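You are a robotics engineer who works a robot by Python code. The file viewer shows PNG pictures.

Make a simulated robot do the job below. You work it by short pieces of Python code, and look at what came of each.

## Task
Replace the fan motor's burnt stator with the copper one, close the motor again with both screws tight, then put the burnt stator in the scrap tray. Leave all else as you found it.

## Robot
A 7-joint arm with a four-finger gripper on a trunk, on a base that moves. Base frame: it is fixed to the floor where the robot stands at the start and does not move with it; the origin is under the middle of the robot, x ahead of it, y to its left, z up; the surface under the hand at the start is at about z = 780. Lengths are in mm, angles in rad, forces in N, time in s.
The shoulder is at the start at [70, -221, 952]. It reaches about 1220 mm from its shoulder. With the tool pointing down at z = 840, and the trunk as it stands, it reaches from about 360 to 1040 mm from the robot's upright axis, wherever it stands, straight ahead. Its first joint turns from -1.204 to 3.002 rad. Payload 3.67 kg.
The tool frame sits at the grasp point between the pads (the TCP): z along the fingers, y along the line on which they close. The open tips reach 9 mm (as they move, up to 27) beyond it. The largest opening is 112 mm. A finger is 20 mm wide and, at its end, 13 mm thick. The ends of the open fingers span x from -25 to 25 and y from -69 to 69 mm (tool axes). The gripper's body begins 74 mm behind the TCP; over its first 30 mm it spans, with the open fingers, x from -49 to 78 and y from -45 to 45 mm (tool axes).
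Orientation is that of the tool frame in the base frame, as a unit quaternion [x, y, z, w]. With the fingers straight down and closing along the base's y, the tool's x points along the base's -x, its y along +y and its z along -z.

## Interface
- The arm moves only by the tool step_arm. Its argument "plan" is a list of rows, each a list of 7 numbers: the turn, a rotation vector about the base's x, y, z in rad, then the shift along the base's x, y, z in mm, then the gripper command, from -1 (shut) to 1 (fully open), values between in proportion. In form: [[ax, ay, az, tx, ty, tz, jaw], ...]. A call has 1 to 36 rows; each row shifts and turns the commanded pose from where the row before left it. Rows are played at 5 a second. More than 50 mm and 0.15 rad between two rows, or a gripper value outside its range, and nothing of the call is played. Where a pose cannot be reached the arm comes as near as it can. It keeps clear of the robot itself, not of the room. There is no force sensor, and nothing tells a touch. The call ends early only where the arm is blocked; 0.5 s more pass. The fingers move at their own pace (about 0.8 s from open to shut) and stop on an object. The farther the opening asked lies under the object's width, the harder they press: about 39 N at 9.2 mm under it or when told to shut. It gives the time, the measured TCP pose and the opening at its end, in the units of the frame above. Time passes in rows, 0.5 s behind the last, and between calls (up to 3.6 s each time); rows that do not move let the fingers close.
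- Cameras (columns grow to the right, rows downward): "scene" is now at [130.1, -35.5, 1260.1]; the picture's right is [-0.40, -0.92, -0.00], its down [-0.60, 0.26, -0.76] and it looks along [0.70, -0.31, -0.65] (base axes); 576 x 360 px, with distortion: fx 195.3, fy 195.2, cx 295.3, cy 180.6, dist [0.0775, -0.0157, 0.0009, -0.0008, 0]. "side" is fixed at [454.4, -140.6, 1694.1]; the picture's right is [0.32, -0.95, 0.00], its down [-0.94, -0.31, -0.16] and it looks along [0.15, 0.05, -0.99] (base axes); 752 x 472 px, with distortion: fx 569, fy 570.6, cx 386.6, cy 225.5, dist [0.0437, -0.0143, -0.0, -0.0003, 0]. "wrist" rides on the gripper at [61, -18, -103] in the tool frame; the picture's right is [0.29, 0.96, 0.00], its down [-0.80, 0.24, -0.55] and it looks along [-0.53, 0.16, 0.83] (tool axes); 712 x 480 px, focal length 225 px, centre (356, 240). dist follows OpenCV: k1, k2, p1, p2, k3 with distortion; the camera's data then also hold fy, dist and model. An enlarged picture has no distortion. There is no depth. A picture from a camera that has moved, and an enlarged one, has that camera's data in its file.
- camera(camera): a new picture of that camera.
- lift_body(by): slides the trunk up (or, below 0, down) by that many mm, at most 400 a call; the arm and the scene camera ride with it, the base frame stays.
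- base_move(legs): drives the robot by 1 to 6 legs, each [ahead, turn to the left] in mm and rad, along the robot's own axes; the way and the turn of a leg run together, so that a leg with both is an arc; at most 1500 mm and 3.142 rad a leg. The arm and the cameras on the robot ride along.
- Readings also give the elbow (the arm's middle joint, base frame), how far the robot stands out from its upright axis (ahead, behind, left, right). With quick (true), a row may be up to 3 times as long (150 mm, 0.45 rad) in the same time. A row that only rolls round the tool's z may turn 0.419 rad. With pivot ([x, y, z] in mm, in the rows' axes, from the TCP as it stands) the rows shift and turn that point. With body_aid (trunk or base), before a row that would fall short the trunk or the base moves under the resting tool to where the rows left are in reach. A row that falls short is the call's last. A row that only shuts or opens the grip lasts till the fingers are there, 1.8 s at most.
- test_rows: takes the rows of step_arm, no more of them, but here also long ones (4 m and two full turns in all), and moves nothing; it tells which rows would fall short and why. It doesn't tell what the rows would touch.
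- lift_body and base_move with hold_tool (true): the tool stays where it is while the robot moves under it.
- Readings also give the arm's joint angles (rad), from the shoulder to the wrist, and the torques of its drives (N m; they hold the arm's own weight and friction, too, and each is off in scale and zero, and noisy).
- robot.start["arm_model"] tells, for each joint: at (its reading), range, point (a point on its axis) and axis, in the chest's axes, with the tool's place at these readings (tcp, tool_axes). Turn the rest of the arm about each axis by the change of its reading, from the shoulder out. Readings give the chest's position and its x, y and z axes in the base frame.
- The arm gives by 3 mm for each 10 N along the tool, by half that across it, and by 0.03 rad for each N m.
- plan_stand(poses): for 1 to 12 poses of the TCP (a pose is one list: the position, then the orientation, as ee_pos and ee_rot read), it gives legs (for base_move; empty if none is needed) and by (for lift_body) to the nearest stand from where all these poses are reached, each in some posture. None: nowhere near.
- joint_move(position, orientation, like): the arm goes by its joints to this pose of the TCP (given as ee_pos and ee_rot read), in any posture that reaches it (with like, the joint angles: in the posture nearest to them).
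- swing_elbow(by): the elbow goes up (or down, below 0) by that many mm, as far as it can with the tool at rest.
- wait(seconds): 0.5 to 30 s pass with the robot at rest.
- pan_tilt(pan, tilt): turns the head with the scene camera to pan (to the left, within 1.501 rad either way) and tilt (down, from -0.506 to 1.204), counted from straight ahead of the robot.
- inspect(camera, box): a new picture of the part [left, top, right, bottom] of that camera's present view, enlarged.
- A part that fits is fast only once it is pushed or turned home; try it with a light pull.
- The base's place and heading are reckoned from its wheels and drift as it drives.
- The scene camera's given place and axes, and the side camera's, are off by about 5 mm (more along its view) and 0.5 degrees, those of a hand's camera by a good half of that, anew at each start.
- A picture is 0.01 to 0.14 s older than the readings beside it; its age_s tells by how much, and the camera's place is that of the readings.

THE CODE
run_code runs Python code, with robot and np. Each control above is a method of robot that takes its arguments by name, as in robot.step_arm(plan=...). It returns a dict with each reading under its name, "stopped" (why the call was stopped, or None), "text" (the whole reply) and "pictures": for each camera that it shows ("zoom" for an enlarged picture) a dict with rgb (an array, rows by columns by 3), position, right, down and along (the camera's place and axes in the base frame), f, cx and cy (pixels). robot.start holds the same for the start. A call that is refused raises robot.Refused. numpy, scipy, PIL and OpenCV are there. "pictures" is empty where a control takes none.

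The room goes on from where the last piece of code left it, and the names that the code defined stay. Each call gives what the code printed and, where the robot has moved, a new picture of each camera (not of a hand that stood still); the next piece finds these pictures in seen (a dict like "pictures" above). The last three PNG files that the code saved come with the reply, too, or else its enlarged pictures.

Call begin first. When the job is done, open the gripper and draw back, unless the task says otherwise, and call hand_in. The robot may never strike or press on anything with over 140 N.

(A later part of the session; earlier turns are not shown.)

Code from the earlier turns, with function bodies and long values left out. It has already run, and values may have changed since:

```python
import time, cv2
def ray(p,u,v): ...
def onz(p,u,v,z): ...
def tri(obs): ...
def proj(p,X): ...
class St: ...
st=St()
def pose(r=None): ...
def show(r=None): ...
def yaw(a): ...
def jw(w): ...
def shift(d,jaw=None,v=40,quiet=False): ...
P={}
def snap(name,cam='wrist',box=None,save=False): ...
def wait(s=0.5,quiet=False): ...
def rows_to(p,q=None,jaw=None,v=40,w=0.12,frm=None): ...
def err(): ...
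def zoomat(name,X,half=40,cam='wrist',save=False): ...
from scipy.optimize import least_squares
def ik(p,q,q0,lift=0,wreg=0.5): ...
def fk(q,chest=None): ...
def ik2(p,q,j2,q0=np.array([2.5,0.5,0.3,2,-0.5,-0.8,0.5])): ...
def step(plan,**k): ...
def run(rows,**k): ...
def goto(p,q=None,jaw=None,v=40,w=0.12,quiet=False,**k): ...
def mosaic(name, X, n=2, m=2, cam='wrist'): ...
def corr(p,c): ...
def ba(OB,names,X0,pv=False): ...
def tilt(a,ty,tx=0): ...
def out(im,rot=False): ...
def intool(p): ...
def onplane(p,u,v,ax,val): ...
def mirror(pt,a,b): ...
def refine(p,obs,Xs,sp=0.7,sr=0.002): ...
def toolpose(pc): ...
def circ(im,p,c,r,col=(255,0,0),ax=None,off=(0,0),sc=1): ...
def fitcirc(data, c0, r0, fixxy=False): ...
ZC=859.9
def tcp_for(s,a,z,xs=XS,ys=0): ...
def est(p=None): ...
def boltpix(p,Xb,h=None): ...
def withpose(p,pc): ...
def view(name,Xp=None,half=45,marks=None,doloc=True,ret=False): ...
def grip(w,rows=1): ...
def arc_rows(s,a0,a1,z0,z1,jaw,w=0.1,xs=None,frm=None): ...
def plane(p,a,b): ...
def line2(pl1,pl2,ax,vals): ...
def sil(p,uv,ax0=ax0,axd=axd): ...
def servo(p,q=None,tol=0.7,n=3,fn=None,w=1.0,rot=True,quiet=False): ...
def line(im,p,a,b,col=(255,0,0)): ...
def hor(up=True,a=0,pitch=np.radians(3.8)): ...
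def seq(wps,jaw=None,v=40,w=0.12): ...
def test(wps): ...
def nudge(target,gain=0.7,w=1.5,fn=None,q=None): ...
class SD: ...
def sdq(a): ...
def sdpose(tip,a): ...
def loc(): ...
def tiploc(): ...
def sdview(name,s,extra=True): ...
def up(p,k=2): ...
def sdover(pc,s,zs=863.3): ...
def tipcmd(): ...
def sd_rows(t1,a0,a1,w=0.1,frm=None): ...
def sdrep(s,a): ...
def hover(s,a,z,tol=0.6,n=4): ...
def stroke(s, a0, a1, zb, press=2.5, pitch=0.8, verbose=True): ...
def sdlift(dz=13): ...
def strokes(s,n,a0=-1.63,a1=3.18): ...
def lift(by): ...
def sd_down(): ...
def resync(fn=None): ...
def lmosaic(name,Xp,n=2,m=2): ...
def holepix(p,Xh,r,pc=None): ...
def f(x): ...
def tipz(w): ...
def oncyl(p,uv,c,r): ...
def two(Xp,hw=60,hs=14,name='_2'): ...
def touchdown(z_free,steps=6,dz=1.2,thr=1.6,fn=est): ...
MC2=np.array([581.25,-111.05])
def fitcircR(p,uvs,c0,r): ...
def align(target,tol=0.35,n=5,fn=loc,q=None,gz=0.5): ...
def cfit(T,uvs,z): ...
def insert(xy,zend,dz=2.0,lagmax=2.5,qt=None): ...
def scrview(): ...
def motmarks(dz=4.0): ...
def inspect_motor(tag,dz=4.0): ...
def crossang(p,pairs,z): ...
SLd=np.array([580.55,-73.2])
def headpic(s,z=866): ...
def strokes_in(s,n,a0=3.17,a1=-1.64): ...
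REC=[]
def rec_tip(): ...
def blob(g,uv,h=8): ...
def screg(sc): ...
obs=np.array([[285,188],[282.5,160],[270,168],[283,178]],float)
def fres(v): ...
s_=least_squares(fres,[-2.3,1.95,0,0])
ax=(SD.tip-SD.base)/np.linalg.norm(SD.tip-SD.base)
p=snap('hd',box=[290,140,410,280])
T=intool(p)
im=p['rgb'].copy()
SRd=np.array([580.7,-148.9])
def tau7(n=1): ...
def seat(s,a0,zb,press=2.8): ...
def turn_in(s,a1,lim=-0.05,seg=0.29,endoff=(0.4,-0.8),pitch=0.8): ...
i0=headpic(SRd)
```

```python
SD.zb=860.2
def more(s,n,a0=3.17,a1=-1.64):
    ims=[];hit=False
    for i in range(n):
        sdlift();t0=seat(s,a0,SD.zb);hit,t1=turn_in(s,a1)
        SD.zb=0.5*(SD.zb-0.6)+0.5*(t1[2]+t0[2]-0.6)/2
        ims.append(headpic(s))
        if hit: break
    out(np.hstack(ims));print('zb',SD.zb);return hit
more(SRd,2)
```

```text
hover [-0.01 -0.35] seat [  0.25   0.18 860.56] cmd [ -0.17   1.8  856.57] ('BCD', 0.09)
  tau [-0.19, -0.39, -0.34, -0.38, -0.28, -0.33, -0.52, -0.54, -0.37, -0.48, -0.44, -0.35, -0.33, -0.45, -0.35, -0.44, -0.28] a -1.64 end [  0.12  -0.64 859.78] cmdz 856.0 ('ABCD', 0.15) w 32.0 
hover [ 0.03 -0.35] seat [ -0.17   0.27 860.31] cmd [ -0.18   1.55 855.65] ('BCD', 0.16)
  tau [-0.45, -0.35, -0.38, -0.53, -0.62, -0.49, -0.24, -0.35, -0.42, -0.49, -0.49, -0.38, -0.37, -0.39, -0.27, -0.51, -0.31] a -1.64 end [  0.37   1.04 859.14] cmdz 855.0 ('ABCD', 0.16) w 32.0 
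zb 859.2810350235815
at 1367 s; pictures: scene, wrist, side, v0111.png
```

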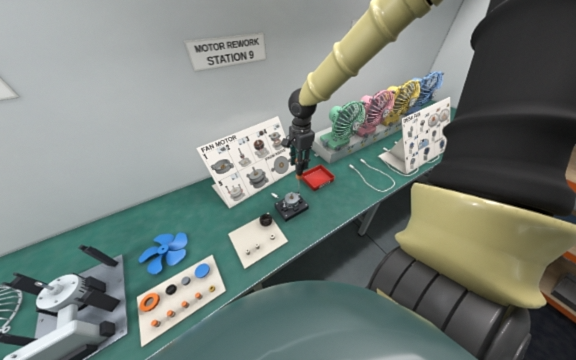

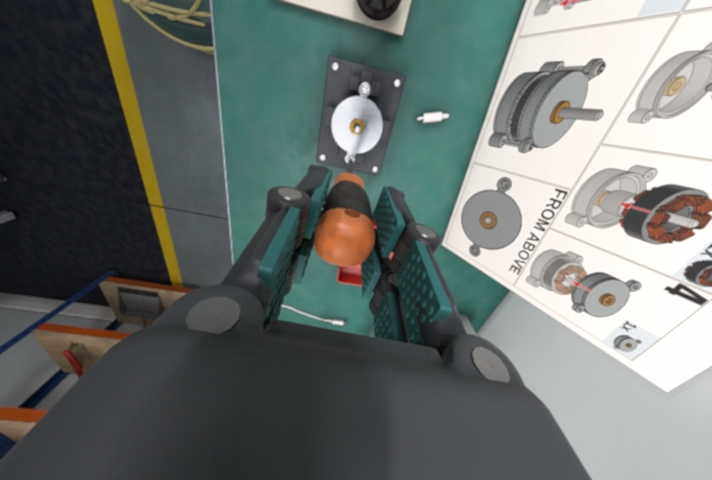

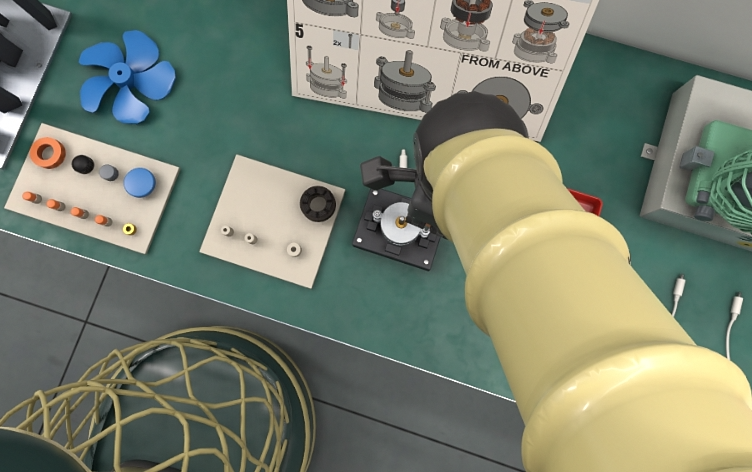

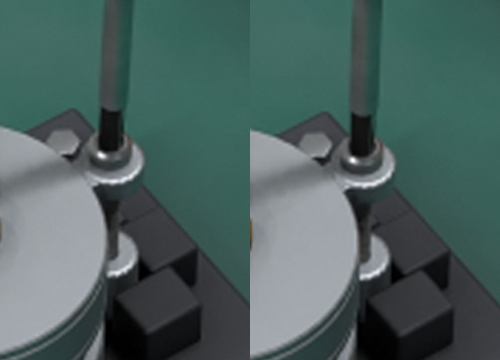

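```python
sdlift();t0=seat(SRd,3.17,859.5);hit,t1=turn_in(SRd,-1.64,lim=-0.12,seg=0.146)
sdrep(SRd,SD.a)
out(sdview('chk',SRd))
```

```text
hover [ 0.06 -0.02] seat [  0.72  -0.07 860.  ] cmd [ -0.52   0.59 853.83] ('BCD', 0.22)
  tau [-0.39, -0.41, -0.43, -0.44, -0.27, -0.27, -0.38, -0.49, -0.34, -0.38, -0.47, -0.36, -0.6, -0.54, -0.45, -0.32, -0.41, -0.31, -0.71, -0.4, -0.32, -0.39, -0.45, -0.41, -0.41, -0.41, -0.42, -0.41, -0.39, -0.25, -0.5, -0.72, -0.5] a -1.64 end [  0.07   0.05 858.56] cmdz 853.2 ('ABCD', 0.23) w 32.0 
a -1.64 tip [  0.29  -0.24 858.6 ] cmd [  0.4   -0.8  853.22] drot [ 6.6   0.2  -2.09] ('ACD', 0.12) tau [-7.67, -0.14, 0.18, -0.5] w 32.0 j2,j7 0.67 2.168
at 1404 s; pictures: scene, wrist, side, v0112.png
```

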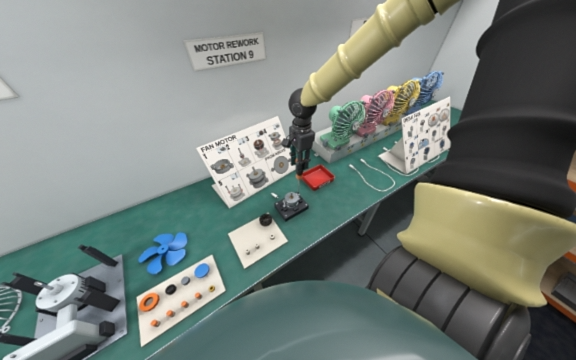

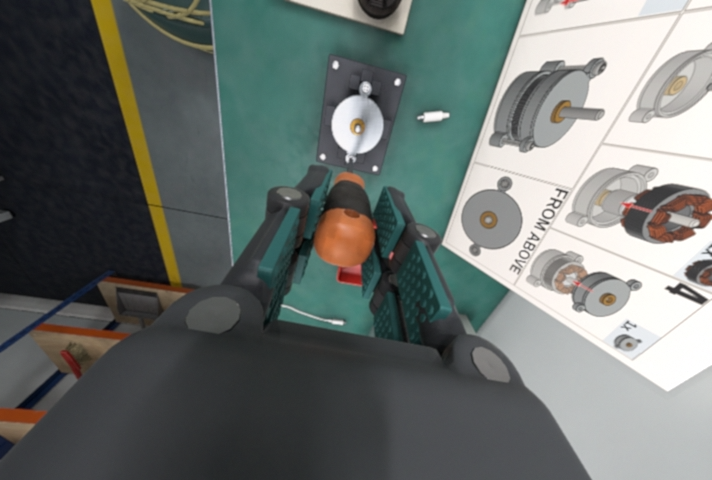

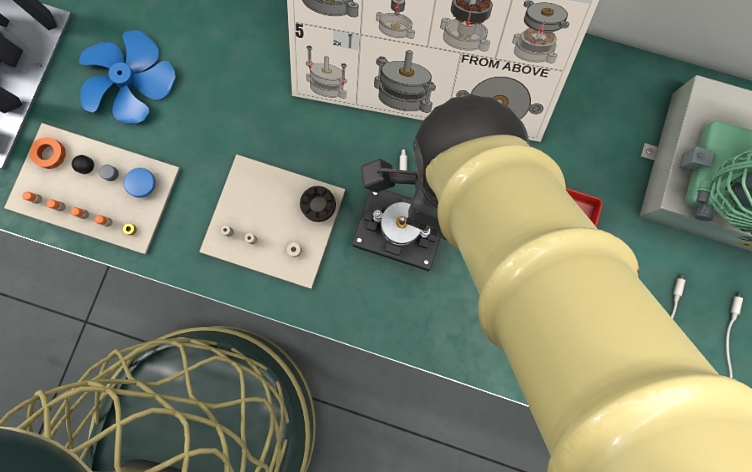

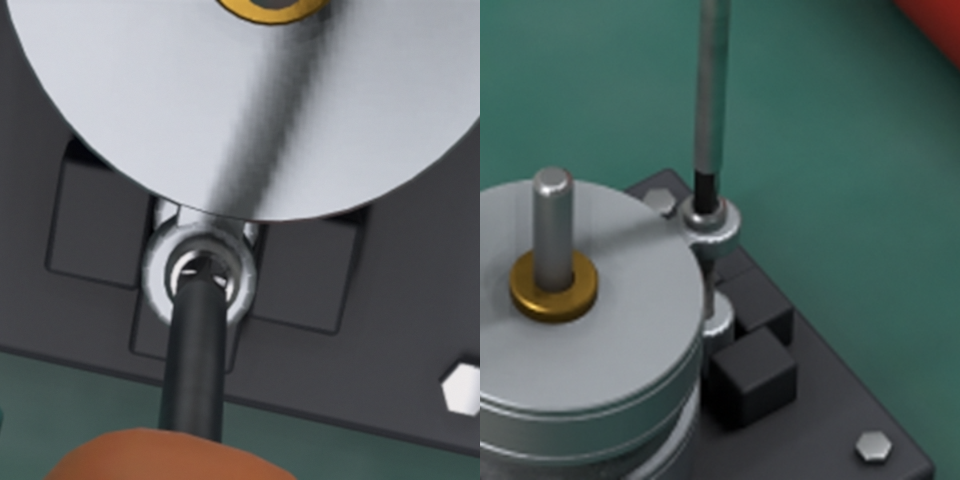

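```python
def mview():
    sc=zoomat('_s',np.r_[MC2,850],14,'scene');s2,d=screg(sc) if False else (sc,0)
    return sc
a_=mview();sdlift();wait(1,True);b_=mview()
print(a_['position'],b_['position'],a_['rgb'].shape)
out(np.hstack([cv2.resize(p['rgb'],None,fx=2,fy=2,interpolation=cv2.INTER_CUBIC)[:,230:930] for p in (a_,b_)]))
out(sdview('chk',SRd))
```

```text
[ 111.7  179.9 1551.6] [ 112.1  179.7 1552.2] (358, 576, 3)
at 1407 s; pictures: scene, wrist, side, v0113.png, v0114.png
```

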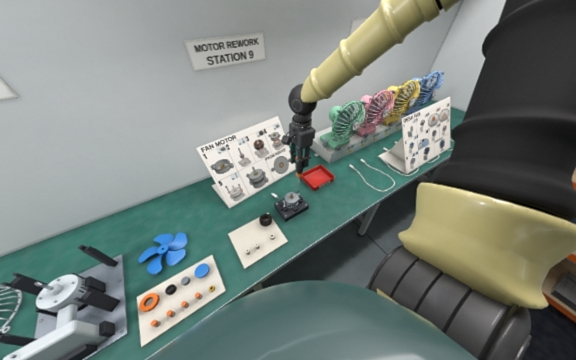

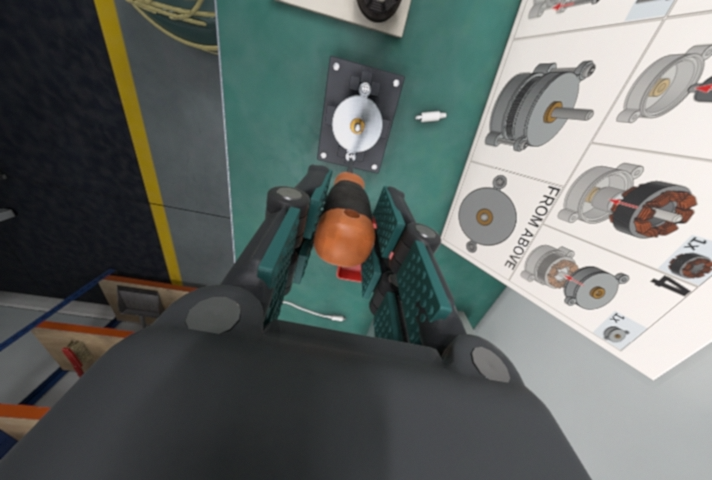

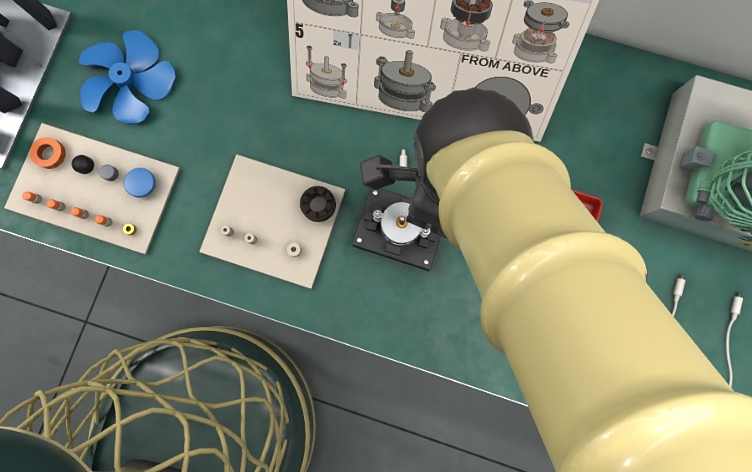

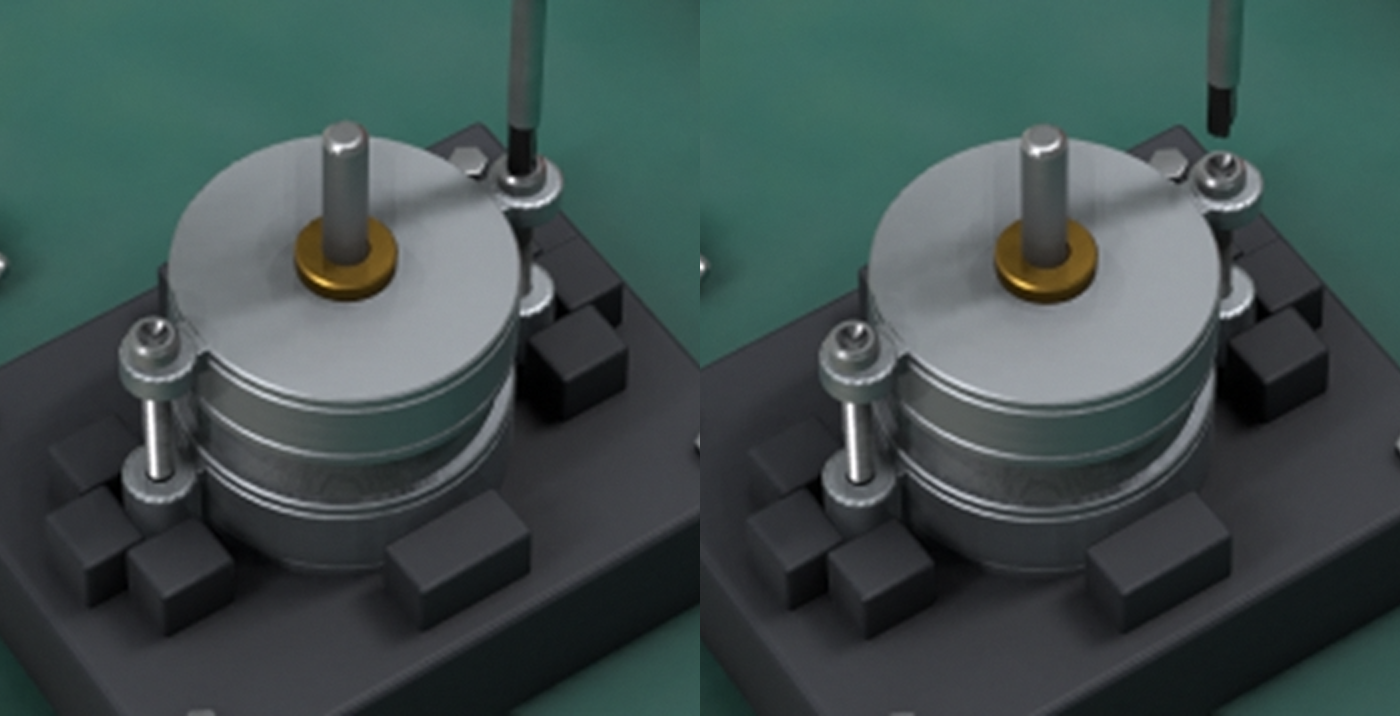

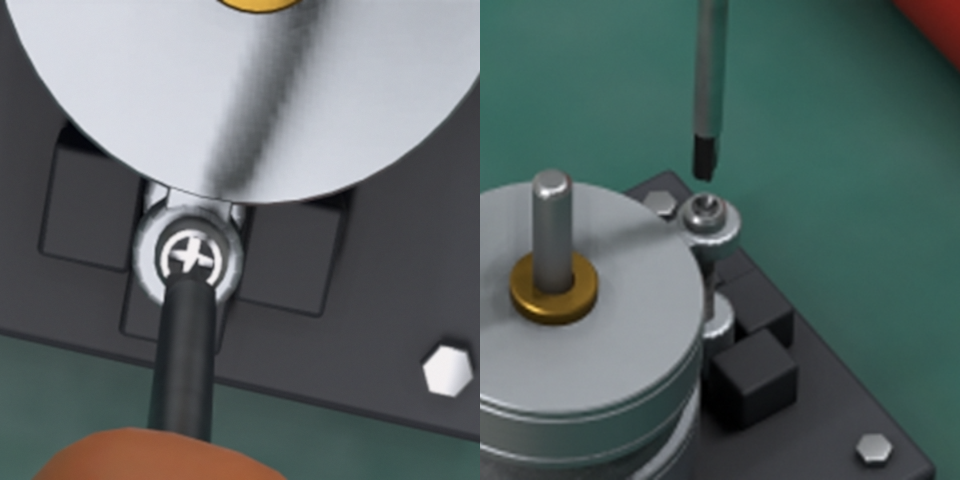

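```python
def scshot():
    return zoomat('_s',np.r_[SRd,868],28,'scene')
def sccrop(sc,k=5):
    u=up(screg(sc)[0],k);im=u['rgb'].copy()
    circ(im,u,np.r_[SLd,ZC],6.5);circ(im,u,np.r_[SRd,ZC],6.5);circ(im,u,np.r_[MC2,ZC],30.2)
    c=proj(u,np.r_[MC2,850]).astype(int);return im[c[1]-280:c[1]+300,c[0]-340:c[0]+340]
out(np.hstack([sccrop(REC[0][2]),sccrop(scshot())]))
```

```text
at 1407 s; pictures: v0115.png
```

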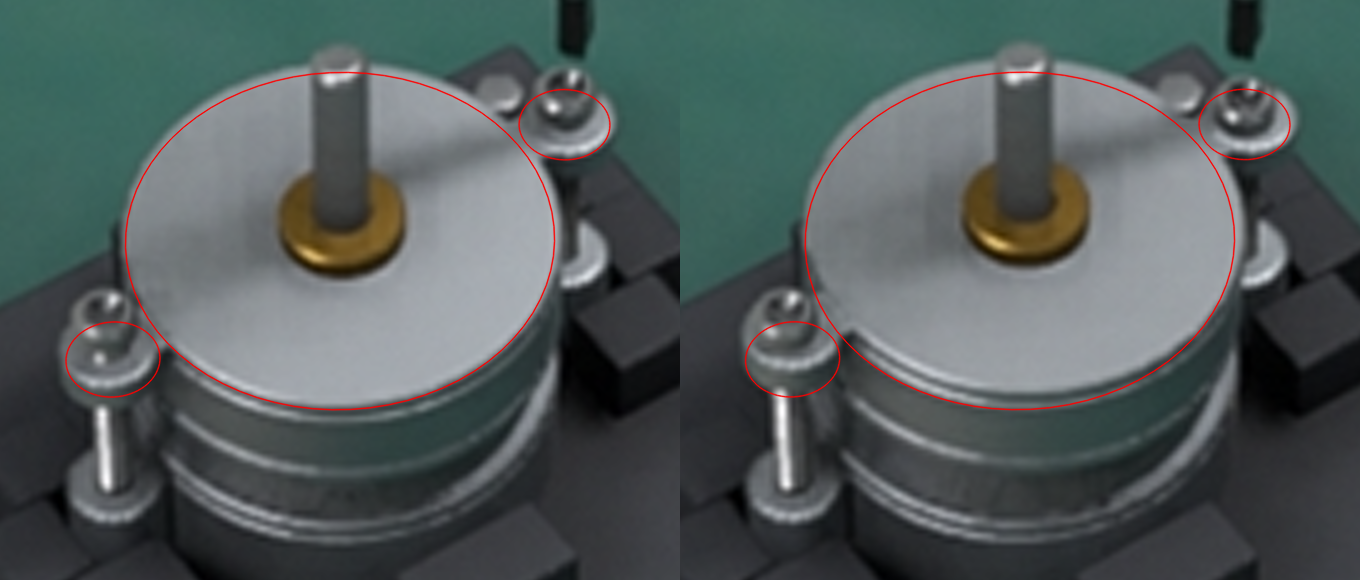

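```python
from scipy import ndimage as ndi
def scwarp(sc,Xc,hw=60,hh=60,k=5):
    u=up(screg(sc)[0],k);c=proj(u,Xc)
    return cv2.getRectSubPix(cv2.cvtColor(u['rgb'],cv2.COLOR_RGB2GRAY).astype(np.float32),(2*hw+1,2*hh+1),(float(c[0]),float(c[1])))
def scshift(sc,Xc,hw=40,hh=20,ref=None,m=25):
    t=scwarp(ref or REC[0][2],Xc,hw,hh);im=scwarp(sc,Xc,hw+10,hh+m)
    r=cv2.matchTemplate(im,t,cv2.TM_CCOEFF_NORMED);_,mx,_,l=cv2.minMaxLoc(r)
    return l[0]-10,l[1]-m,round(mx,2)
def covtilt():
    sc=scshot()
    return dict(L=scshift(sc,np.r_[SLd+[-4,4],ZC-2],40,18),B=scshift(sc,np.r_[MC2+[-6,5],ZC+1],55,22),R=scshift(sc,np.r_[SRd+[-3,1],ZC-2],40,18))
print(covtilt())
t0=seat(SRd,-1.59,858.8,press=2.0)
print(covtilt())
for i in range(6):
    tc=tipcmd();tc[:2]=SRd+[0.2,0.3];tc[2]+=0.07
    run(sd_rows(tc,SD.a,SD.a+0.58,0.146));SD.a+=0.58
    c=covtilt();print('%.2f'%SD.a,tau7(),c)
    if c['L'][1]>=-1: break
out(np.hstack([sccrop(REC[0][2]),sccrop(scshot())]))
```

```text
{'L': (-1, -17, 0.96), 'B': (5, -11, 0.99), 'R': (3, -2, 0.91)}
hover [ 0.07 -0.29] seat [  0.    -0.43 859.02] cmd [  0.33   0.17 852.91] ('ABCD', 0.2)
{'L': (0, -16, 0.97), 'B': (6, -10, 0.99), 'R': (3, -1, 0.92)}
-1.01 -0.4 {'L': (0, -12, 0.97), 'B': (5, -7, 0.99), 'R': (3, -1, 0.94)}
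-0.43 -0.33 {'L': (1, -7, 0.99), 'B': (4, -4, 0.99), 'R': (2, 0, 0.94)}
0.15 -0.53 {'L': (1, -3, 0.98), 'B': (2, -2, 0.99), 'R': (0, 0, 0.95)}
0.73 -0.49 {'L': (2, 1, 0.99), 'B': (1, 0, 0.99), 'R': (0, 0, 0.96)}
at 1420 s; pictures: scene, wrist, side, v0116.png
```

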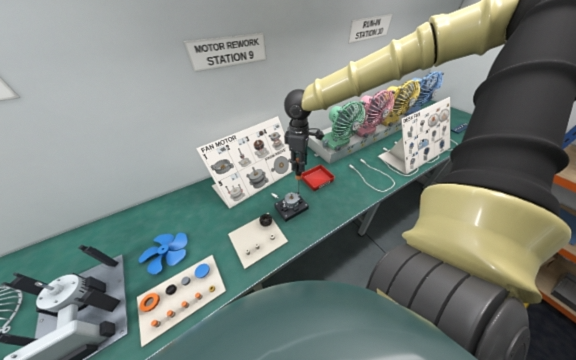

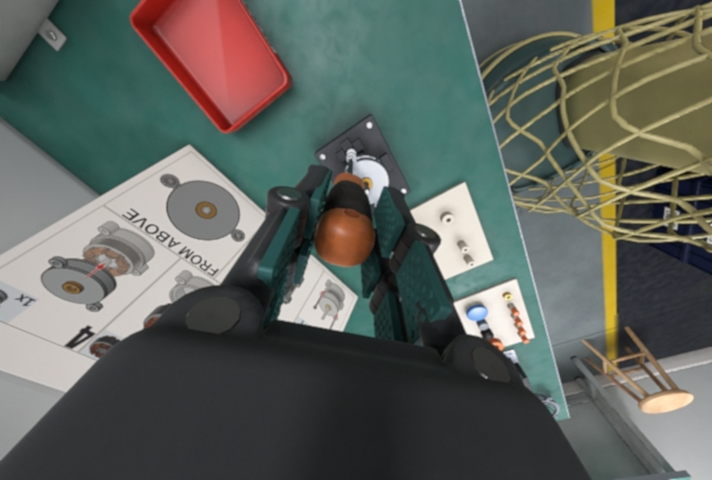

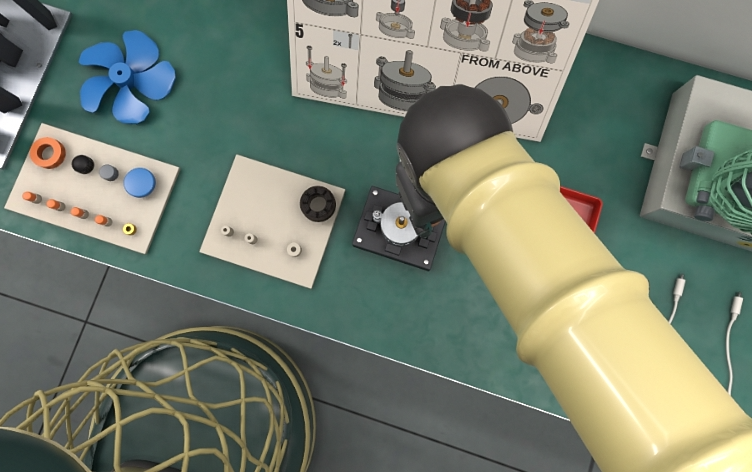

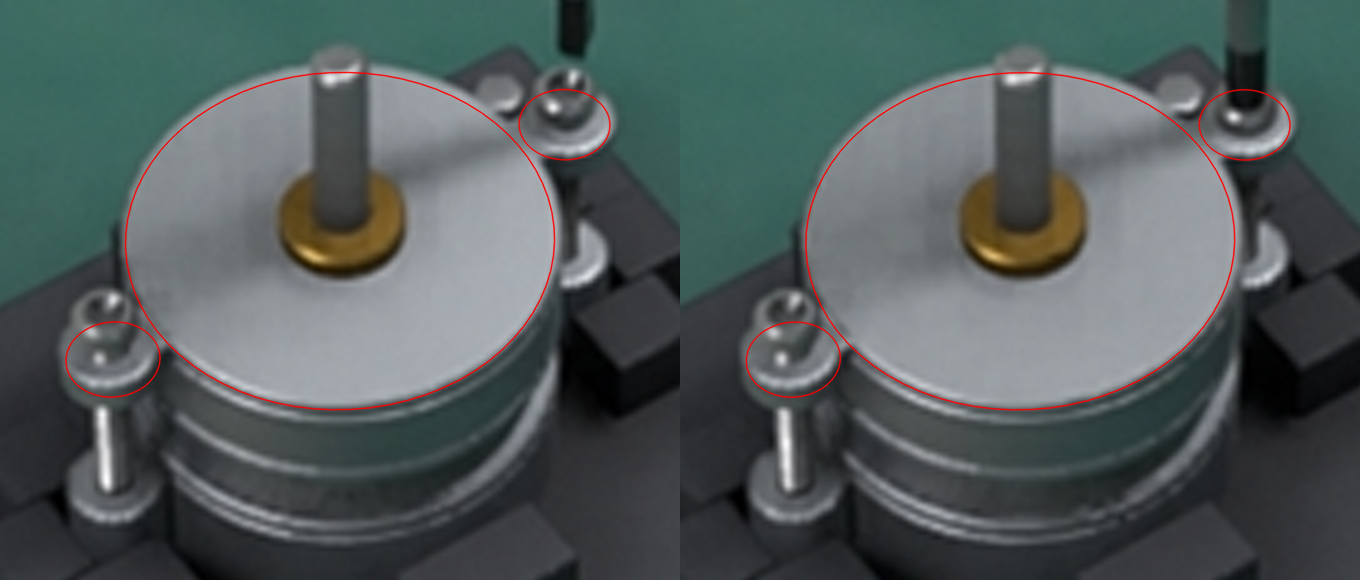

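```python
for i in range(2):
    run(sd_rows(tipcmd(),SD.a,SD.a+0.2,0.1));SD.a+=0.2
    c=covtilt();print('%.2f'%SD.a,tau7(),c)
run(sd_rows(tipcmd(),SD.a,SD.a-0.06,0.1));SD.a-=0.06
aR=SD.a;print('right screw cross at a',aR)
sdlift(15);shift([0,0,915-tipcmd()[2]],v=6,quiet=True)
SLd=np.array([580.6,-73.6])
run(sd_rows(np.r_[SLd,915],SD.a,3.26,0.12));SD.a=3.26
d=hover(SLd,3.26,874);print(d)
out(sdview('chk',SLd));out(sdover(P['chk'],SLd,864))
```

```text
0.93 -0.49 {'L': (2, 1, 0.99), 'B': (2, 0, 0.99), 'R': (1, 0, 0.96)}
1.13 -0.51 {'L': (2, 1, 0.99), 'B': (2, 0, 0.99), 'R': (0, 0, 0.96)}
right screw cross at a 1.0699999999999996
[ 0.06 -0.35 -2.17]
at 1436 s; pictures: scene, wrist, side, v0117.png, v0118.png
```

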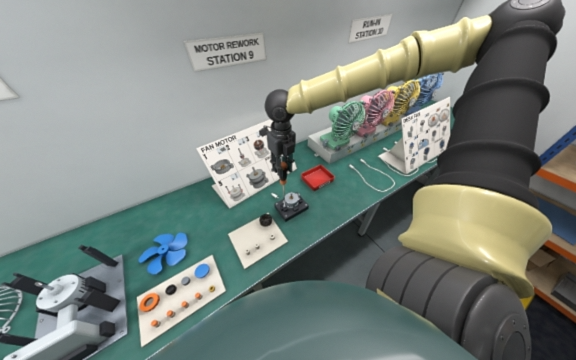

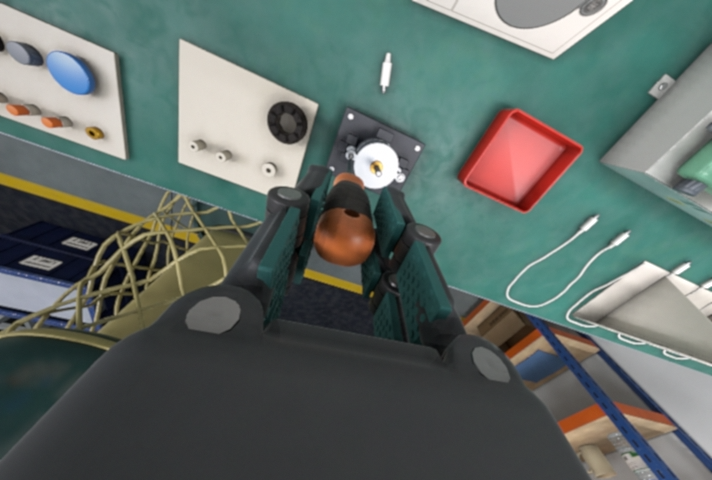

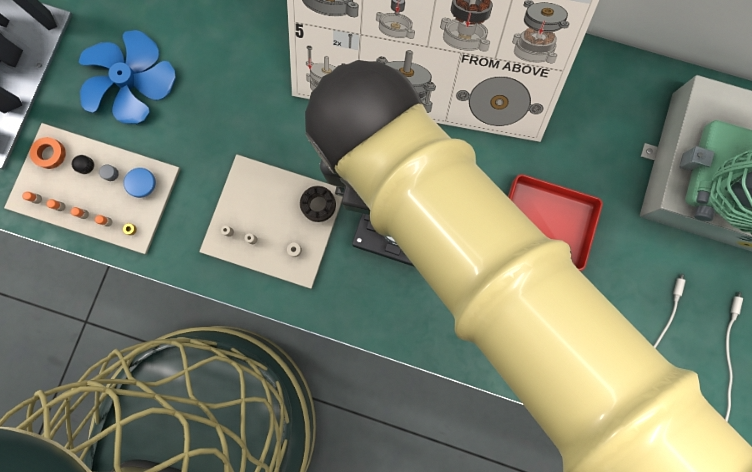

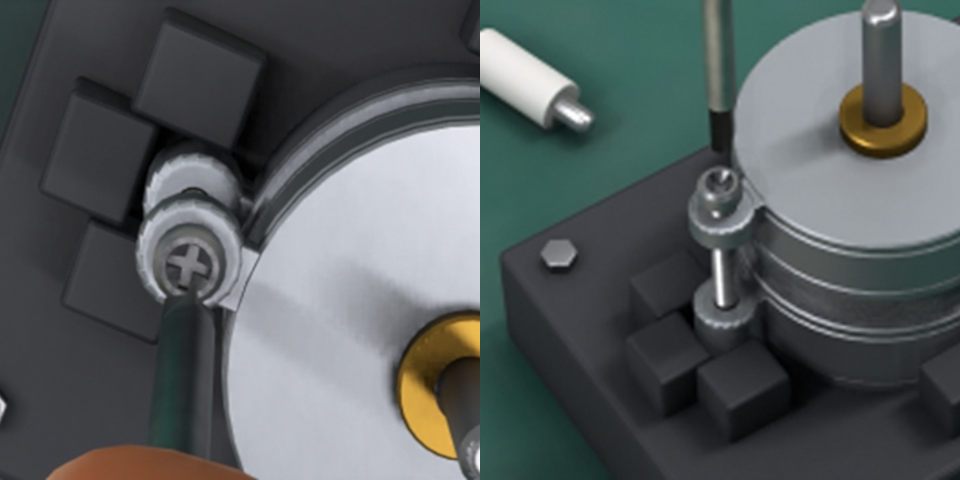

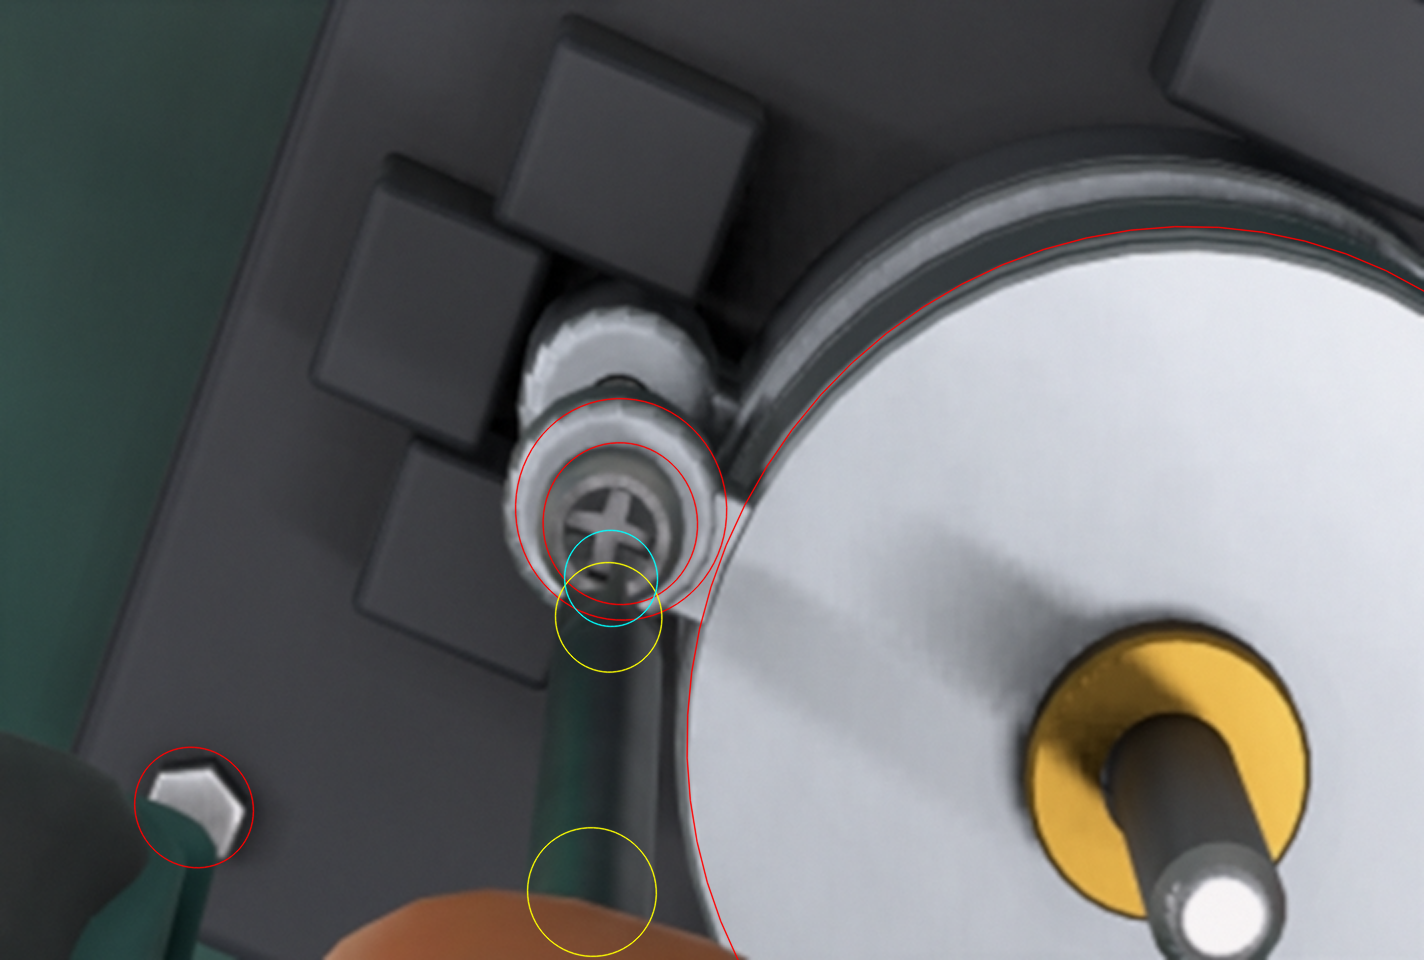

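```python
SLd=np.array([580.4,-73.2]);SD.zb=863.2
t0=seat(SLd,3.26,SD.zb,press=2.0);i0=headpic(SLd)
hit,t1=turn_in(SLd,3.26-4.81,seg=0.58)
SD.zb=(t0[2]-0.6+t1[2])/2
out(np.hstack([i0,headpic(SLd)]));print(SD.zb)
out(sdview('chk',SLd))
```

```text
hover [-0.04  0.32] seat [  0.19   0.32 862.86] cmd [ -0.63  -1.04 856.58] ('CD', 0.11)
  tau [-0.44, -0.44, -0.36, -0.41, -0.36, -0.38, -0.35, -0.46, -0.35] a -1.55 end [  0.04   0.81 861.9 ] cmdz 856.0 ('BC', 0.14) w 32.0 
862.0818729964017
at 1455 s; pictures: scene, wrist, side, v0119.png, v0120.png
```

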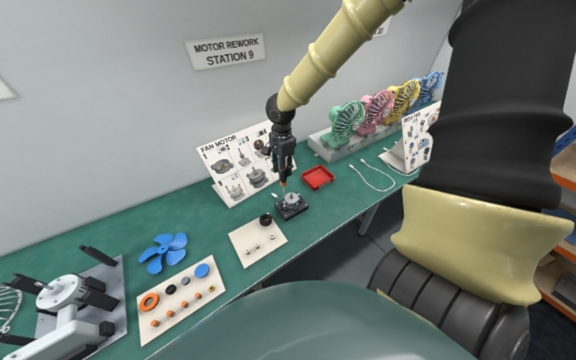

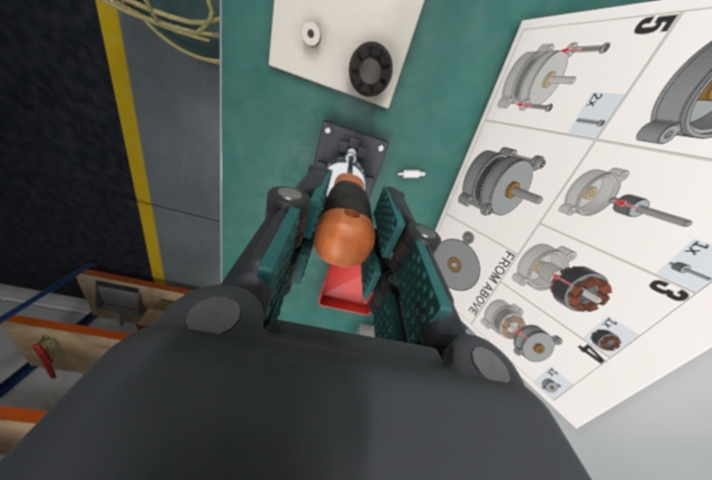

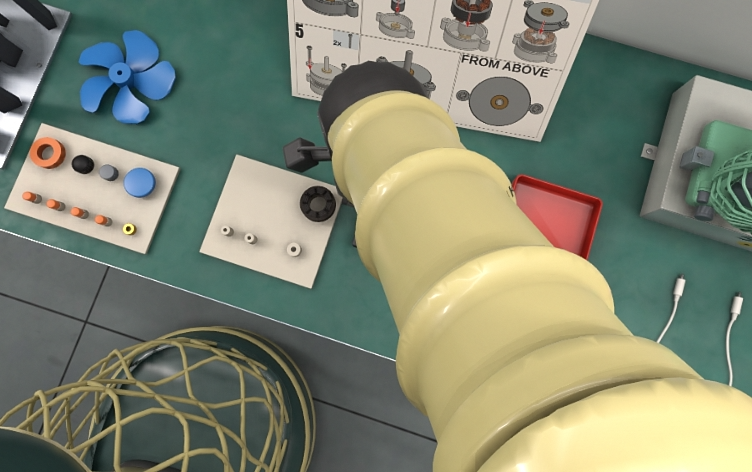

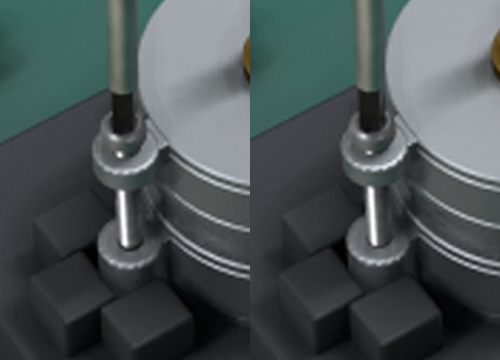

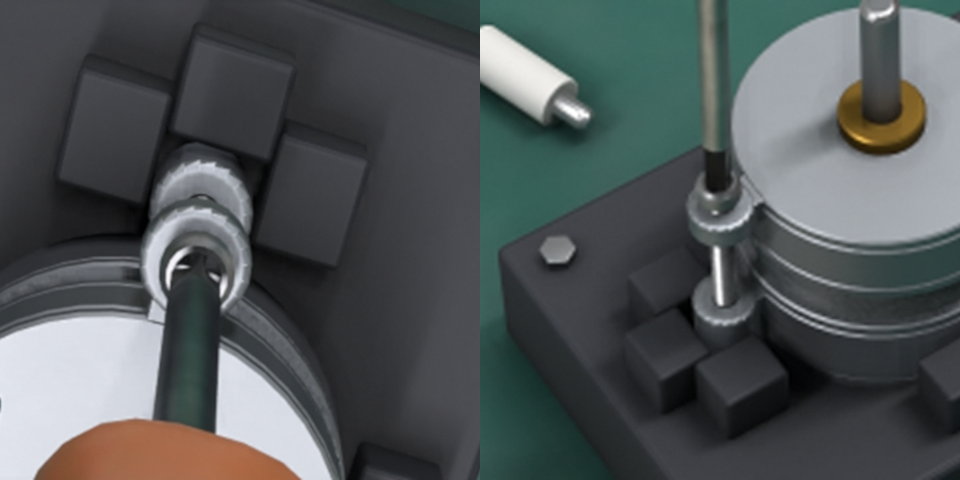

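```python
def seat(s,a0,zb,press=3.8):
    d=hover(s,a0,zb+8)
    assert np.linalg.norm(d[:2])<1.3,d
    shift([0,0,zb-press-tipcmd()[2]],v=1.8,quiet=True);t0,_=tiploc()
    print('hover',d[:2],'seat',t0-np.r_[s,0],'cmd',tipcmd()-np.r_[s,0],st.k)
    if np.linalg.norm(t0[:2]-s)>2.0 or t0[2]>zb+2.2: raise RuntimeError(f'not seated {t0}')
    return t0
def more(s,n,a0,seg=0.58,lim=-0.05):
    ims=[];hit=False
    for i in range(n):
        sdlift(12);t0=seat(s,a0,SD.zb);hit,t1=turn_in(s,a0-4.81,seg=seg,lim=lim)
        SD.zb=0.5*(SD.zb-0.6)+0.5*(t1[2]+t0[2]-0.6)/2
        ims.append(headpic(s))
        if hit: break
    out(np.hstack(ims));print('zb',SD.zb);return hit
more(SLd,3,3.26)
```

```text
hover [ 0.01 -0.11] seat [  0.93   0.55 862.48] cmd [  0.12  -0.32 858.28] ('CD', 0.11)
  tau [-0.59, -0.47, -0.4, -0.37, -0.42, -0.36, -0.41, -0.5, -0.36] a -1.55 end [  0.13  -0.62 863.25] cmdz 857.7 ('BC', 0.12) w 32.0 
hover [ 0.86 -0.54] seat [ -0.46   0.63 863.45] cmd [ -1.05   0.6  858.22] ('CD', 0.18)
  tau [-0.5, -0.37, -0.4, -0.35, -0.49, -0.47, -0.47, -0.35, -0.43] a -1.55 end [ -0.08  -1.09 863.6 ] cmdz 857.6 ('BC', 0.1) w 32.0 
hover [0.61 0.27] seat [  0.54   0.22 865.28] cmd [ -0.08  -1.13 858.52] ('CD', 0.17)
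Traceback (most recent call last):
  File "code121", line 16, in <module>
    more(SLd,3,3.26)
    ~~~~^^^^^^^^^^^^
  File "code121", line 11, in more
    sdlift(12);t0=seat(s,a0,SD.zb);hit,t1=turn_in(s,a0-4.81,seg=seg,lim=lim)
                  ~~~~^^^^^^^^^^^^
  File "code121", line 6, in seat
    if np.linalg.norm(t0[:2]-s)>2.0 or t0[2]>zb+2.2: raise RuntimeError(f'not seated {t0}')
                                                     ^^^^^^^^^^^^^^^^^^^^^^^^^^^^^^^^^^^^^^
RuntimeError: not seated [580.94 -72.98 865.28]
at 1522 s; pictures: scene, wrist, side, 4502_zoom.png, 4504_zoom.png, 4506_zoom.png
```

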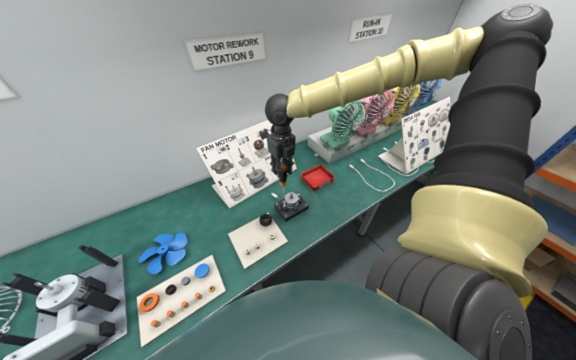

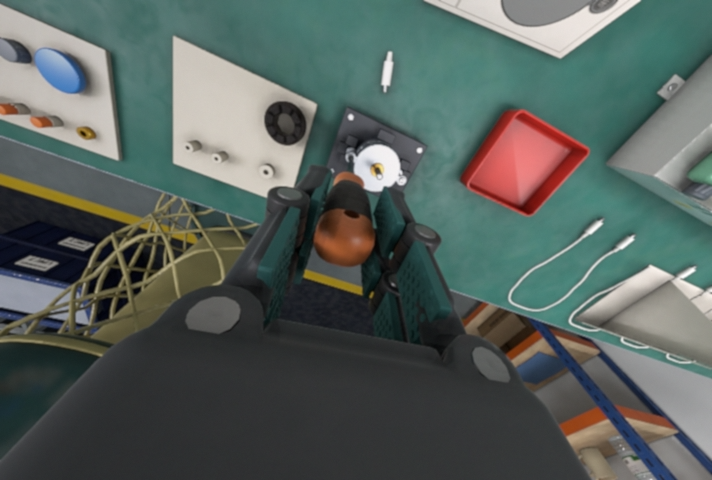

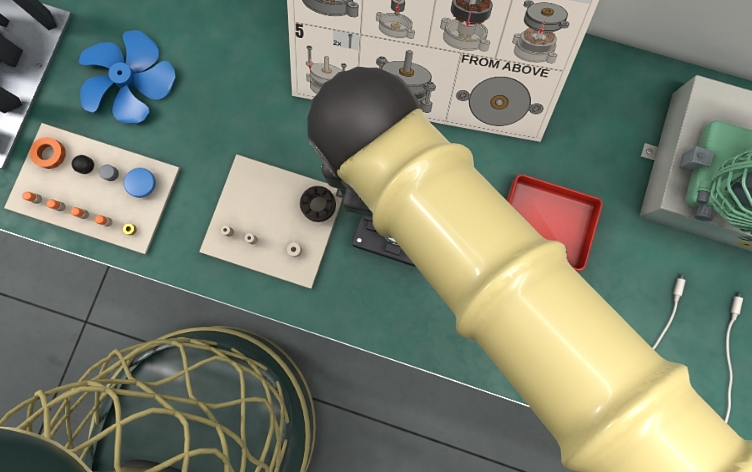

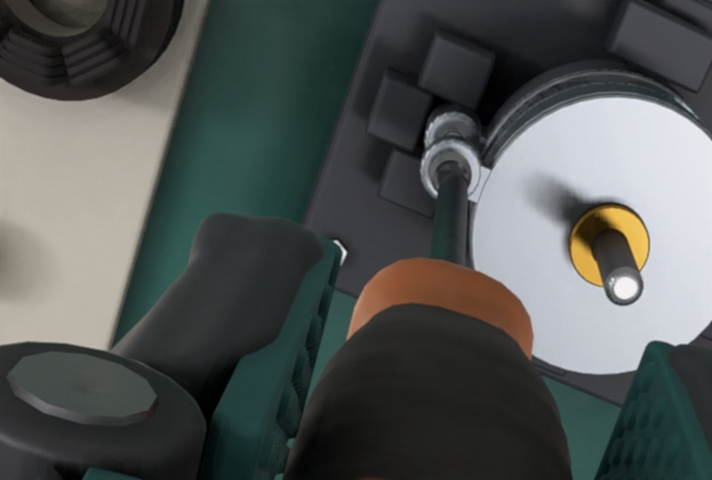

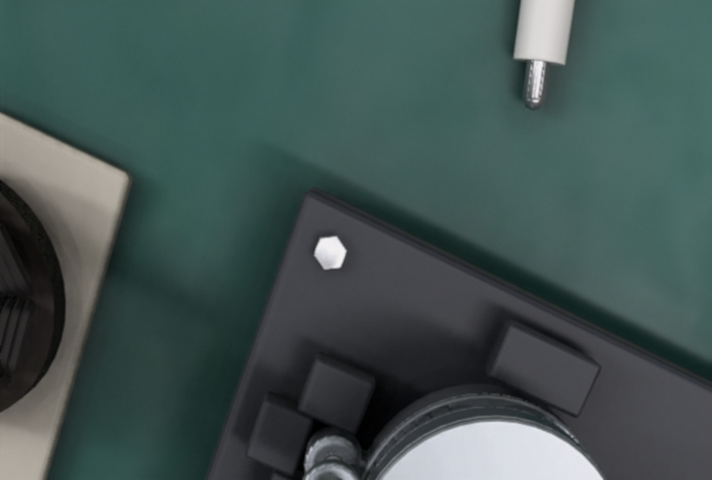

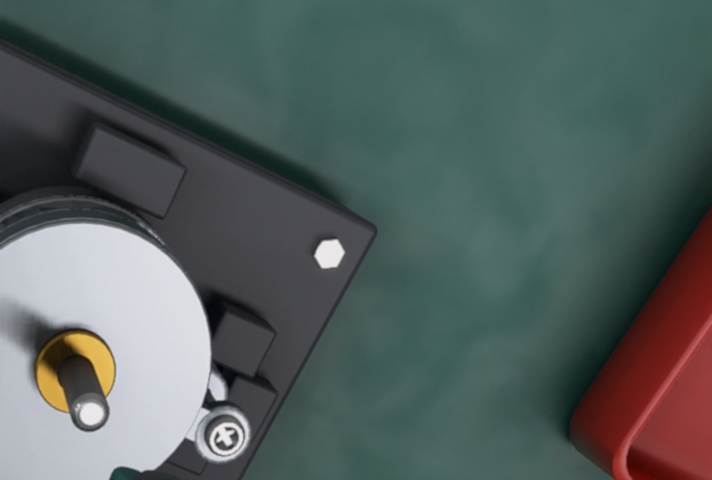

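```python
sdrep(SLd,SD.a)
i1=sdview('chk',SLd);o1=sdover(P['chk'],SLd,864)
sdlift(14);wait(1,True);sdrep(SLd,SD.a)
i2=sdview('chk2',SLd);o2=sdover(P['chk2'],SLd,864)
out(np.vstack([i1,i2]));out(np.hstack([o1[300:900,320:920],o2[300:900,320:920]]))
out(np.hstack([sccrop(REC[0][2]),sccrop(scshot())]))
```

```text
a 3.26 tip [  0.54   0.21 865.29] cmd [ -0.08  -1.13 858.52] drot [ 0.3  -1.23 -4.51] ('CD', 0.17) tau [-4.14, -0.36, 0.13, -0.38] w 32.0 j2,j7 1.045 -2.276
a 3.26 tip [  0.25   0.03 877.95] cmd [ -0.08  -1.13 872.52] drot [ 2.09 -2.13 -4.19] ('BCD', 0.23) tau [-4.27, -0.18, 0.03, -0.46] w 32.0 j2,j7 1.047 -2.285
at 1525 s; pictures: scene, wrist, side, v0121.png, v0122.png, v0123.png
```

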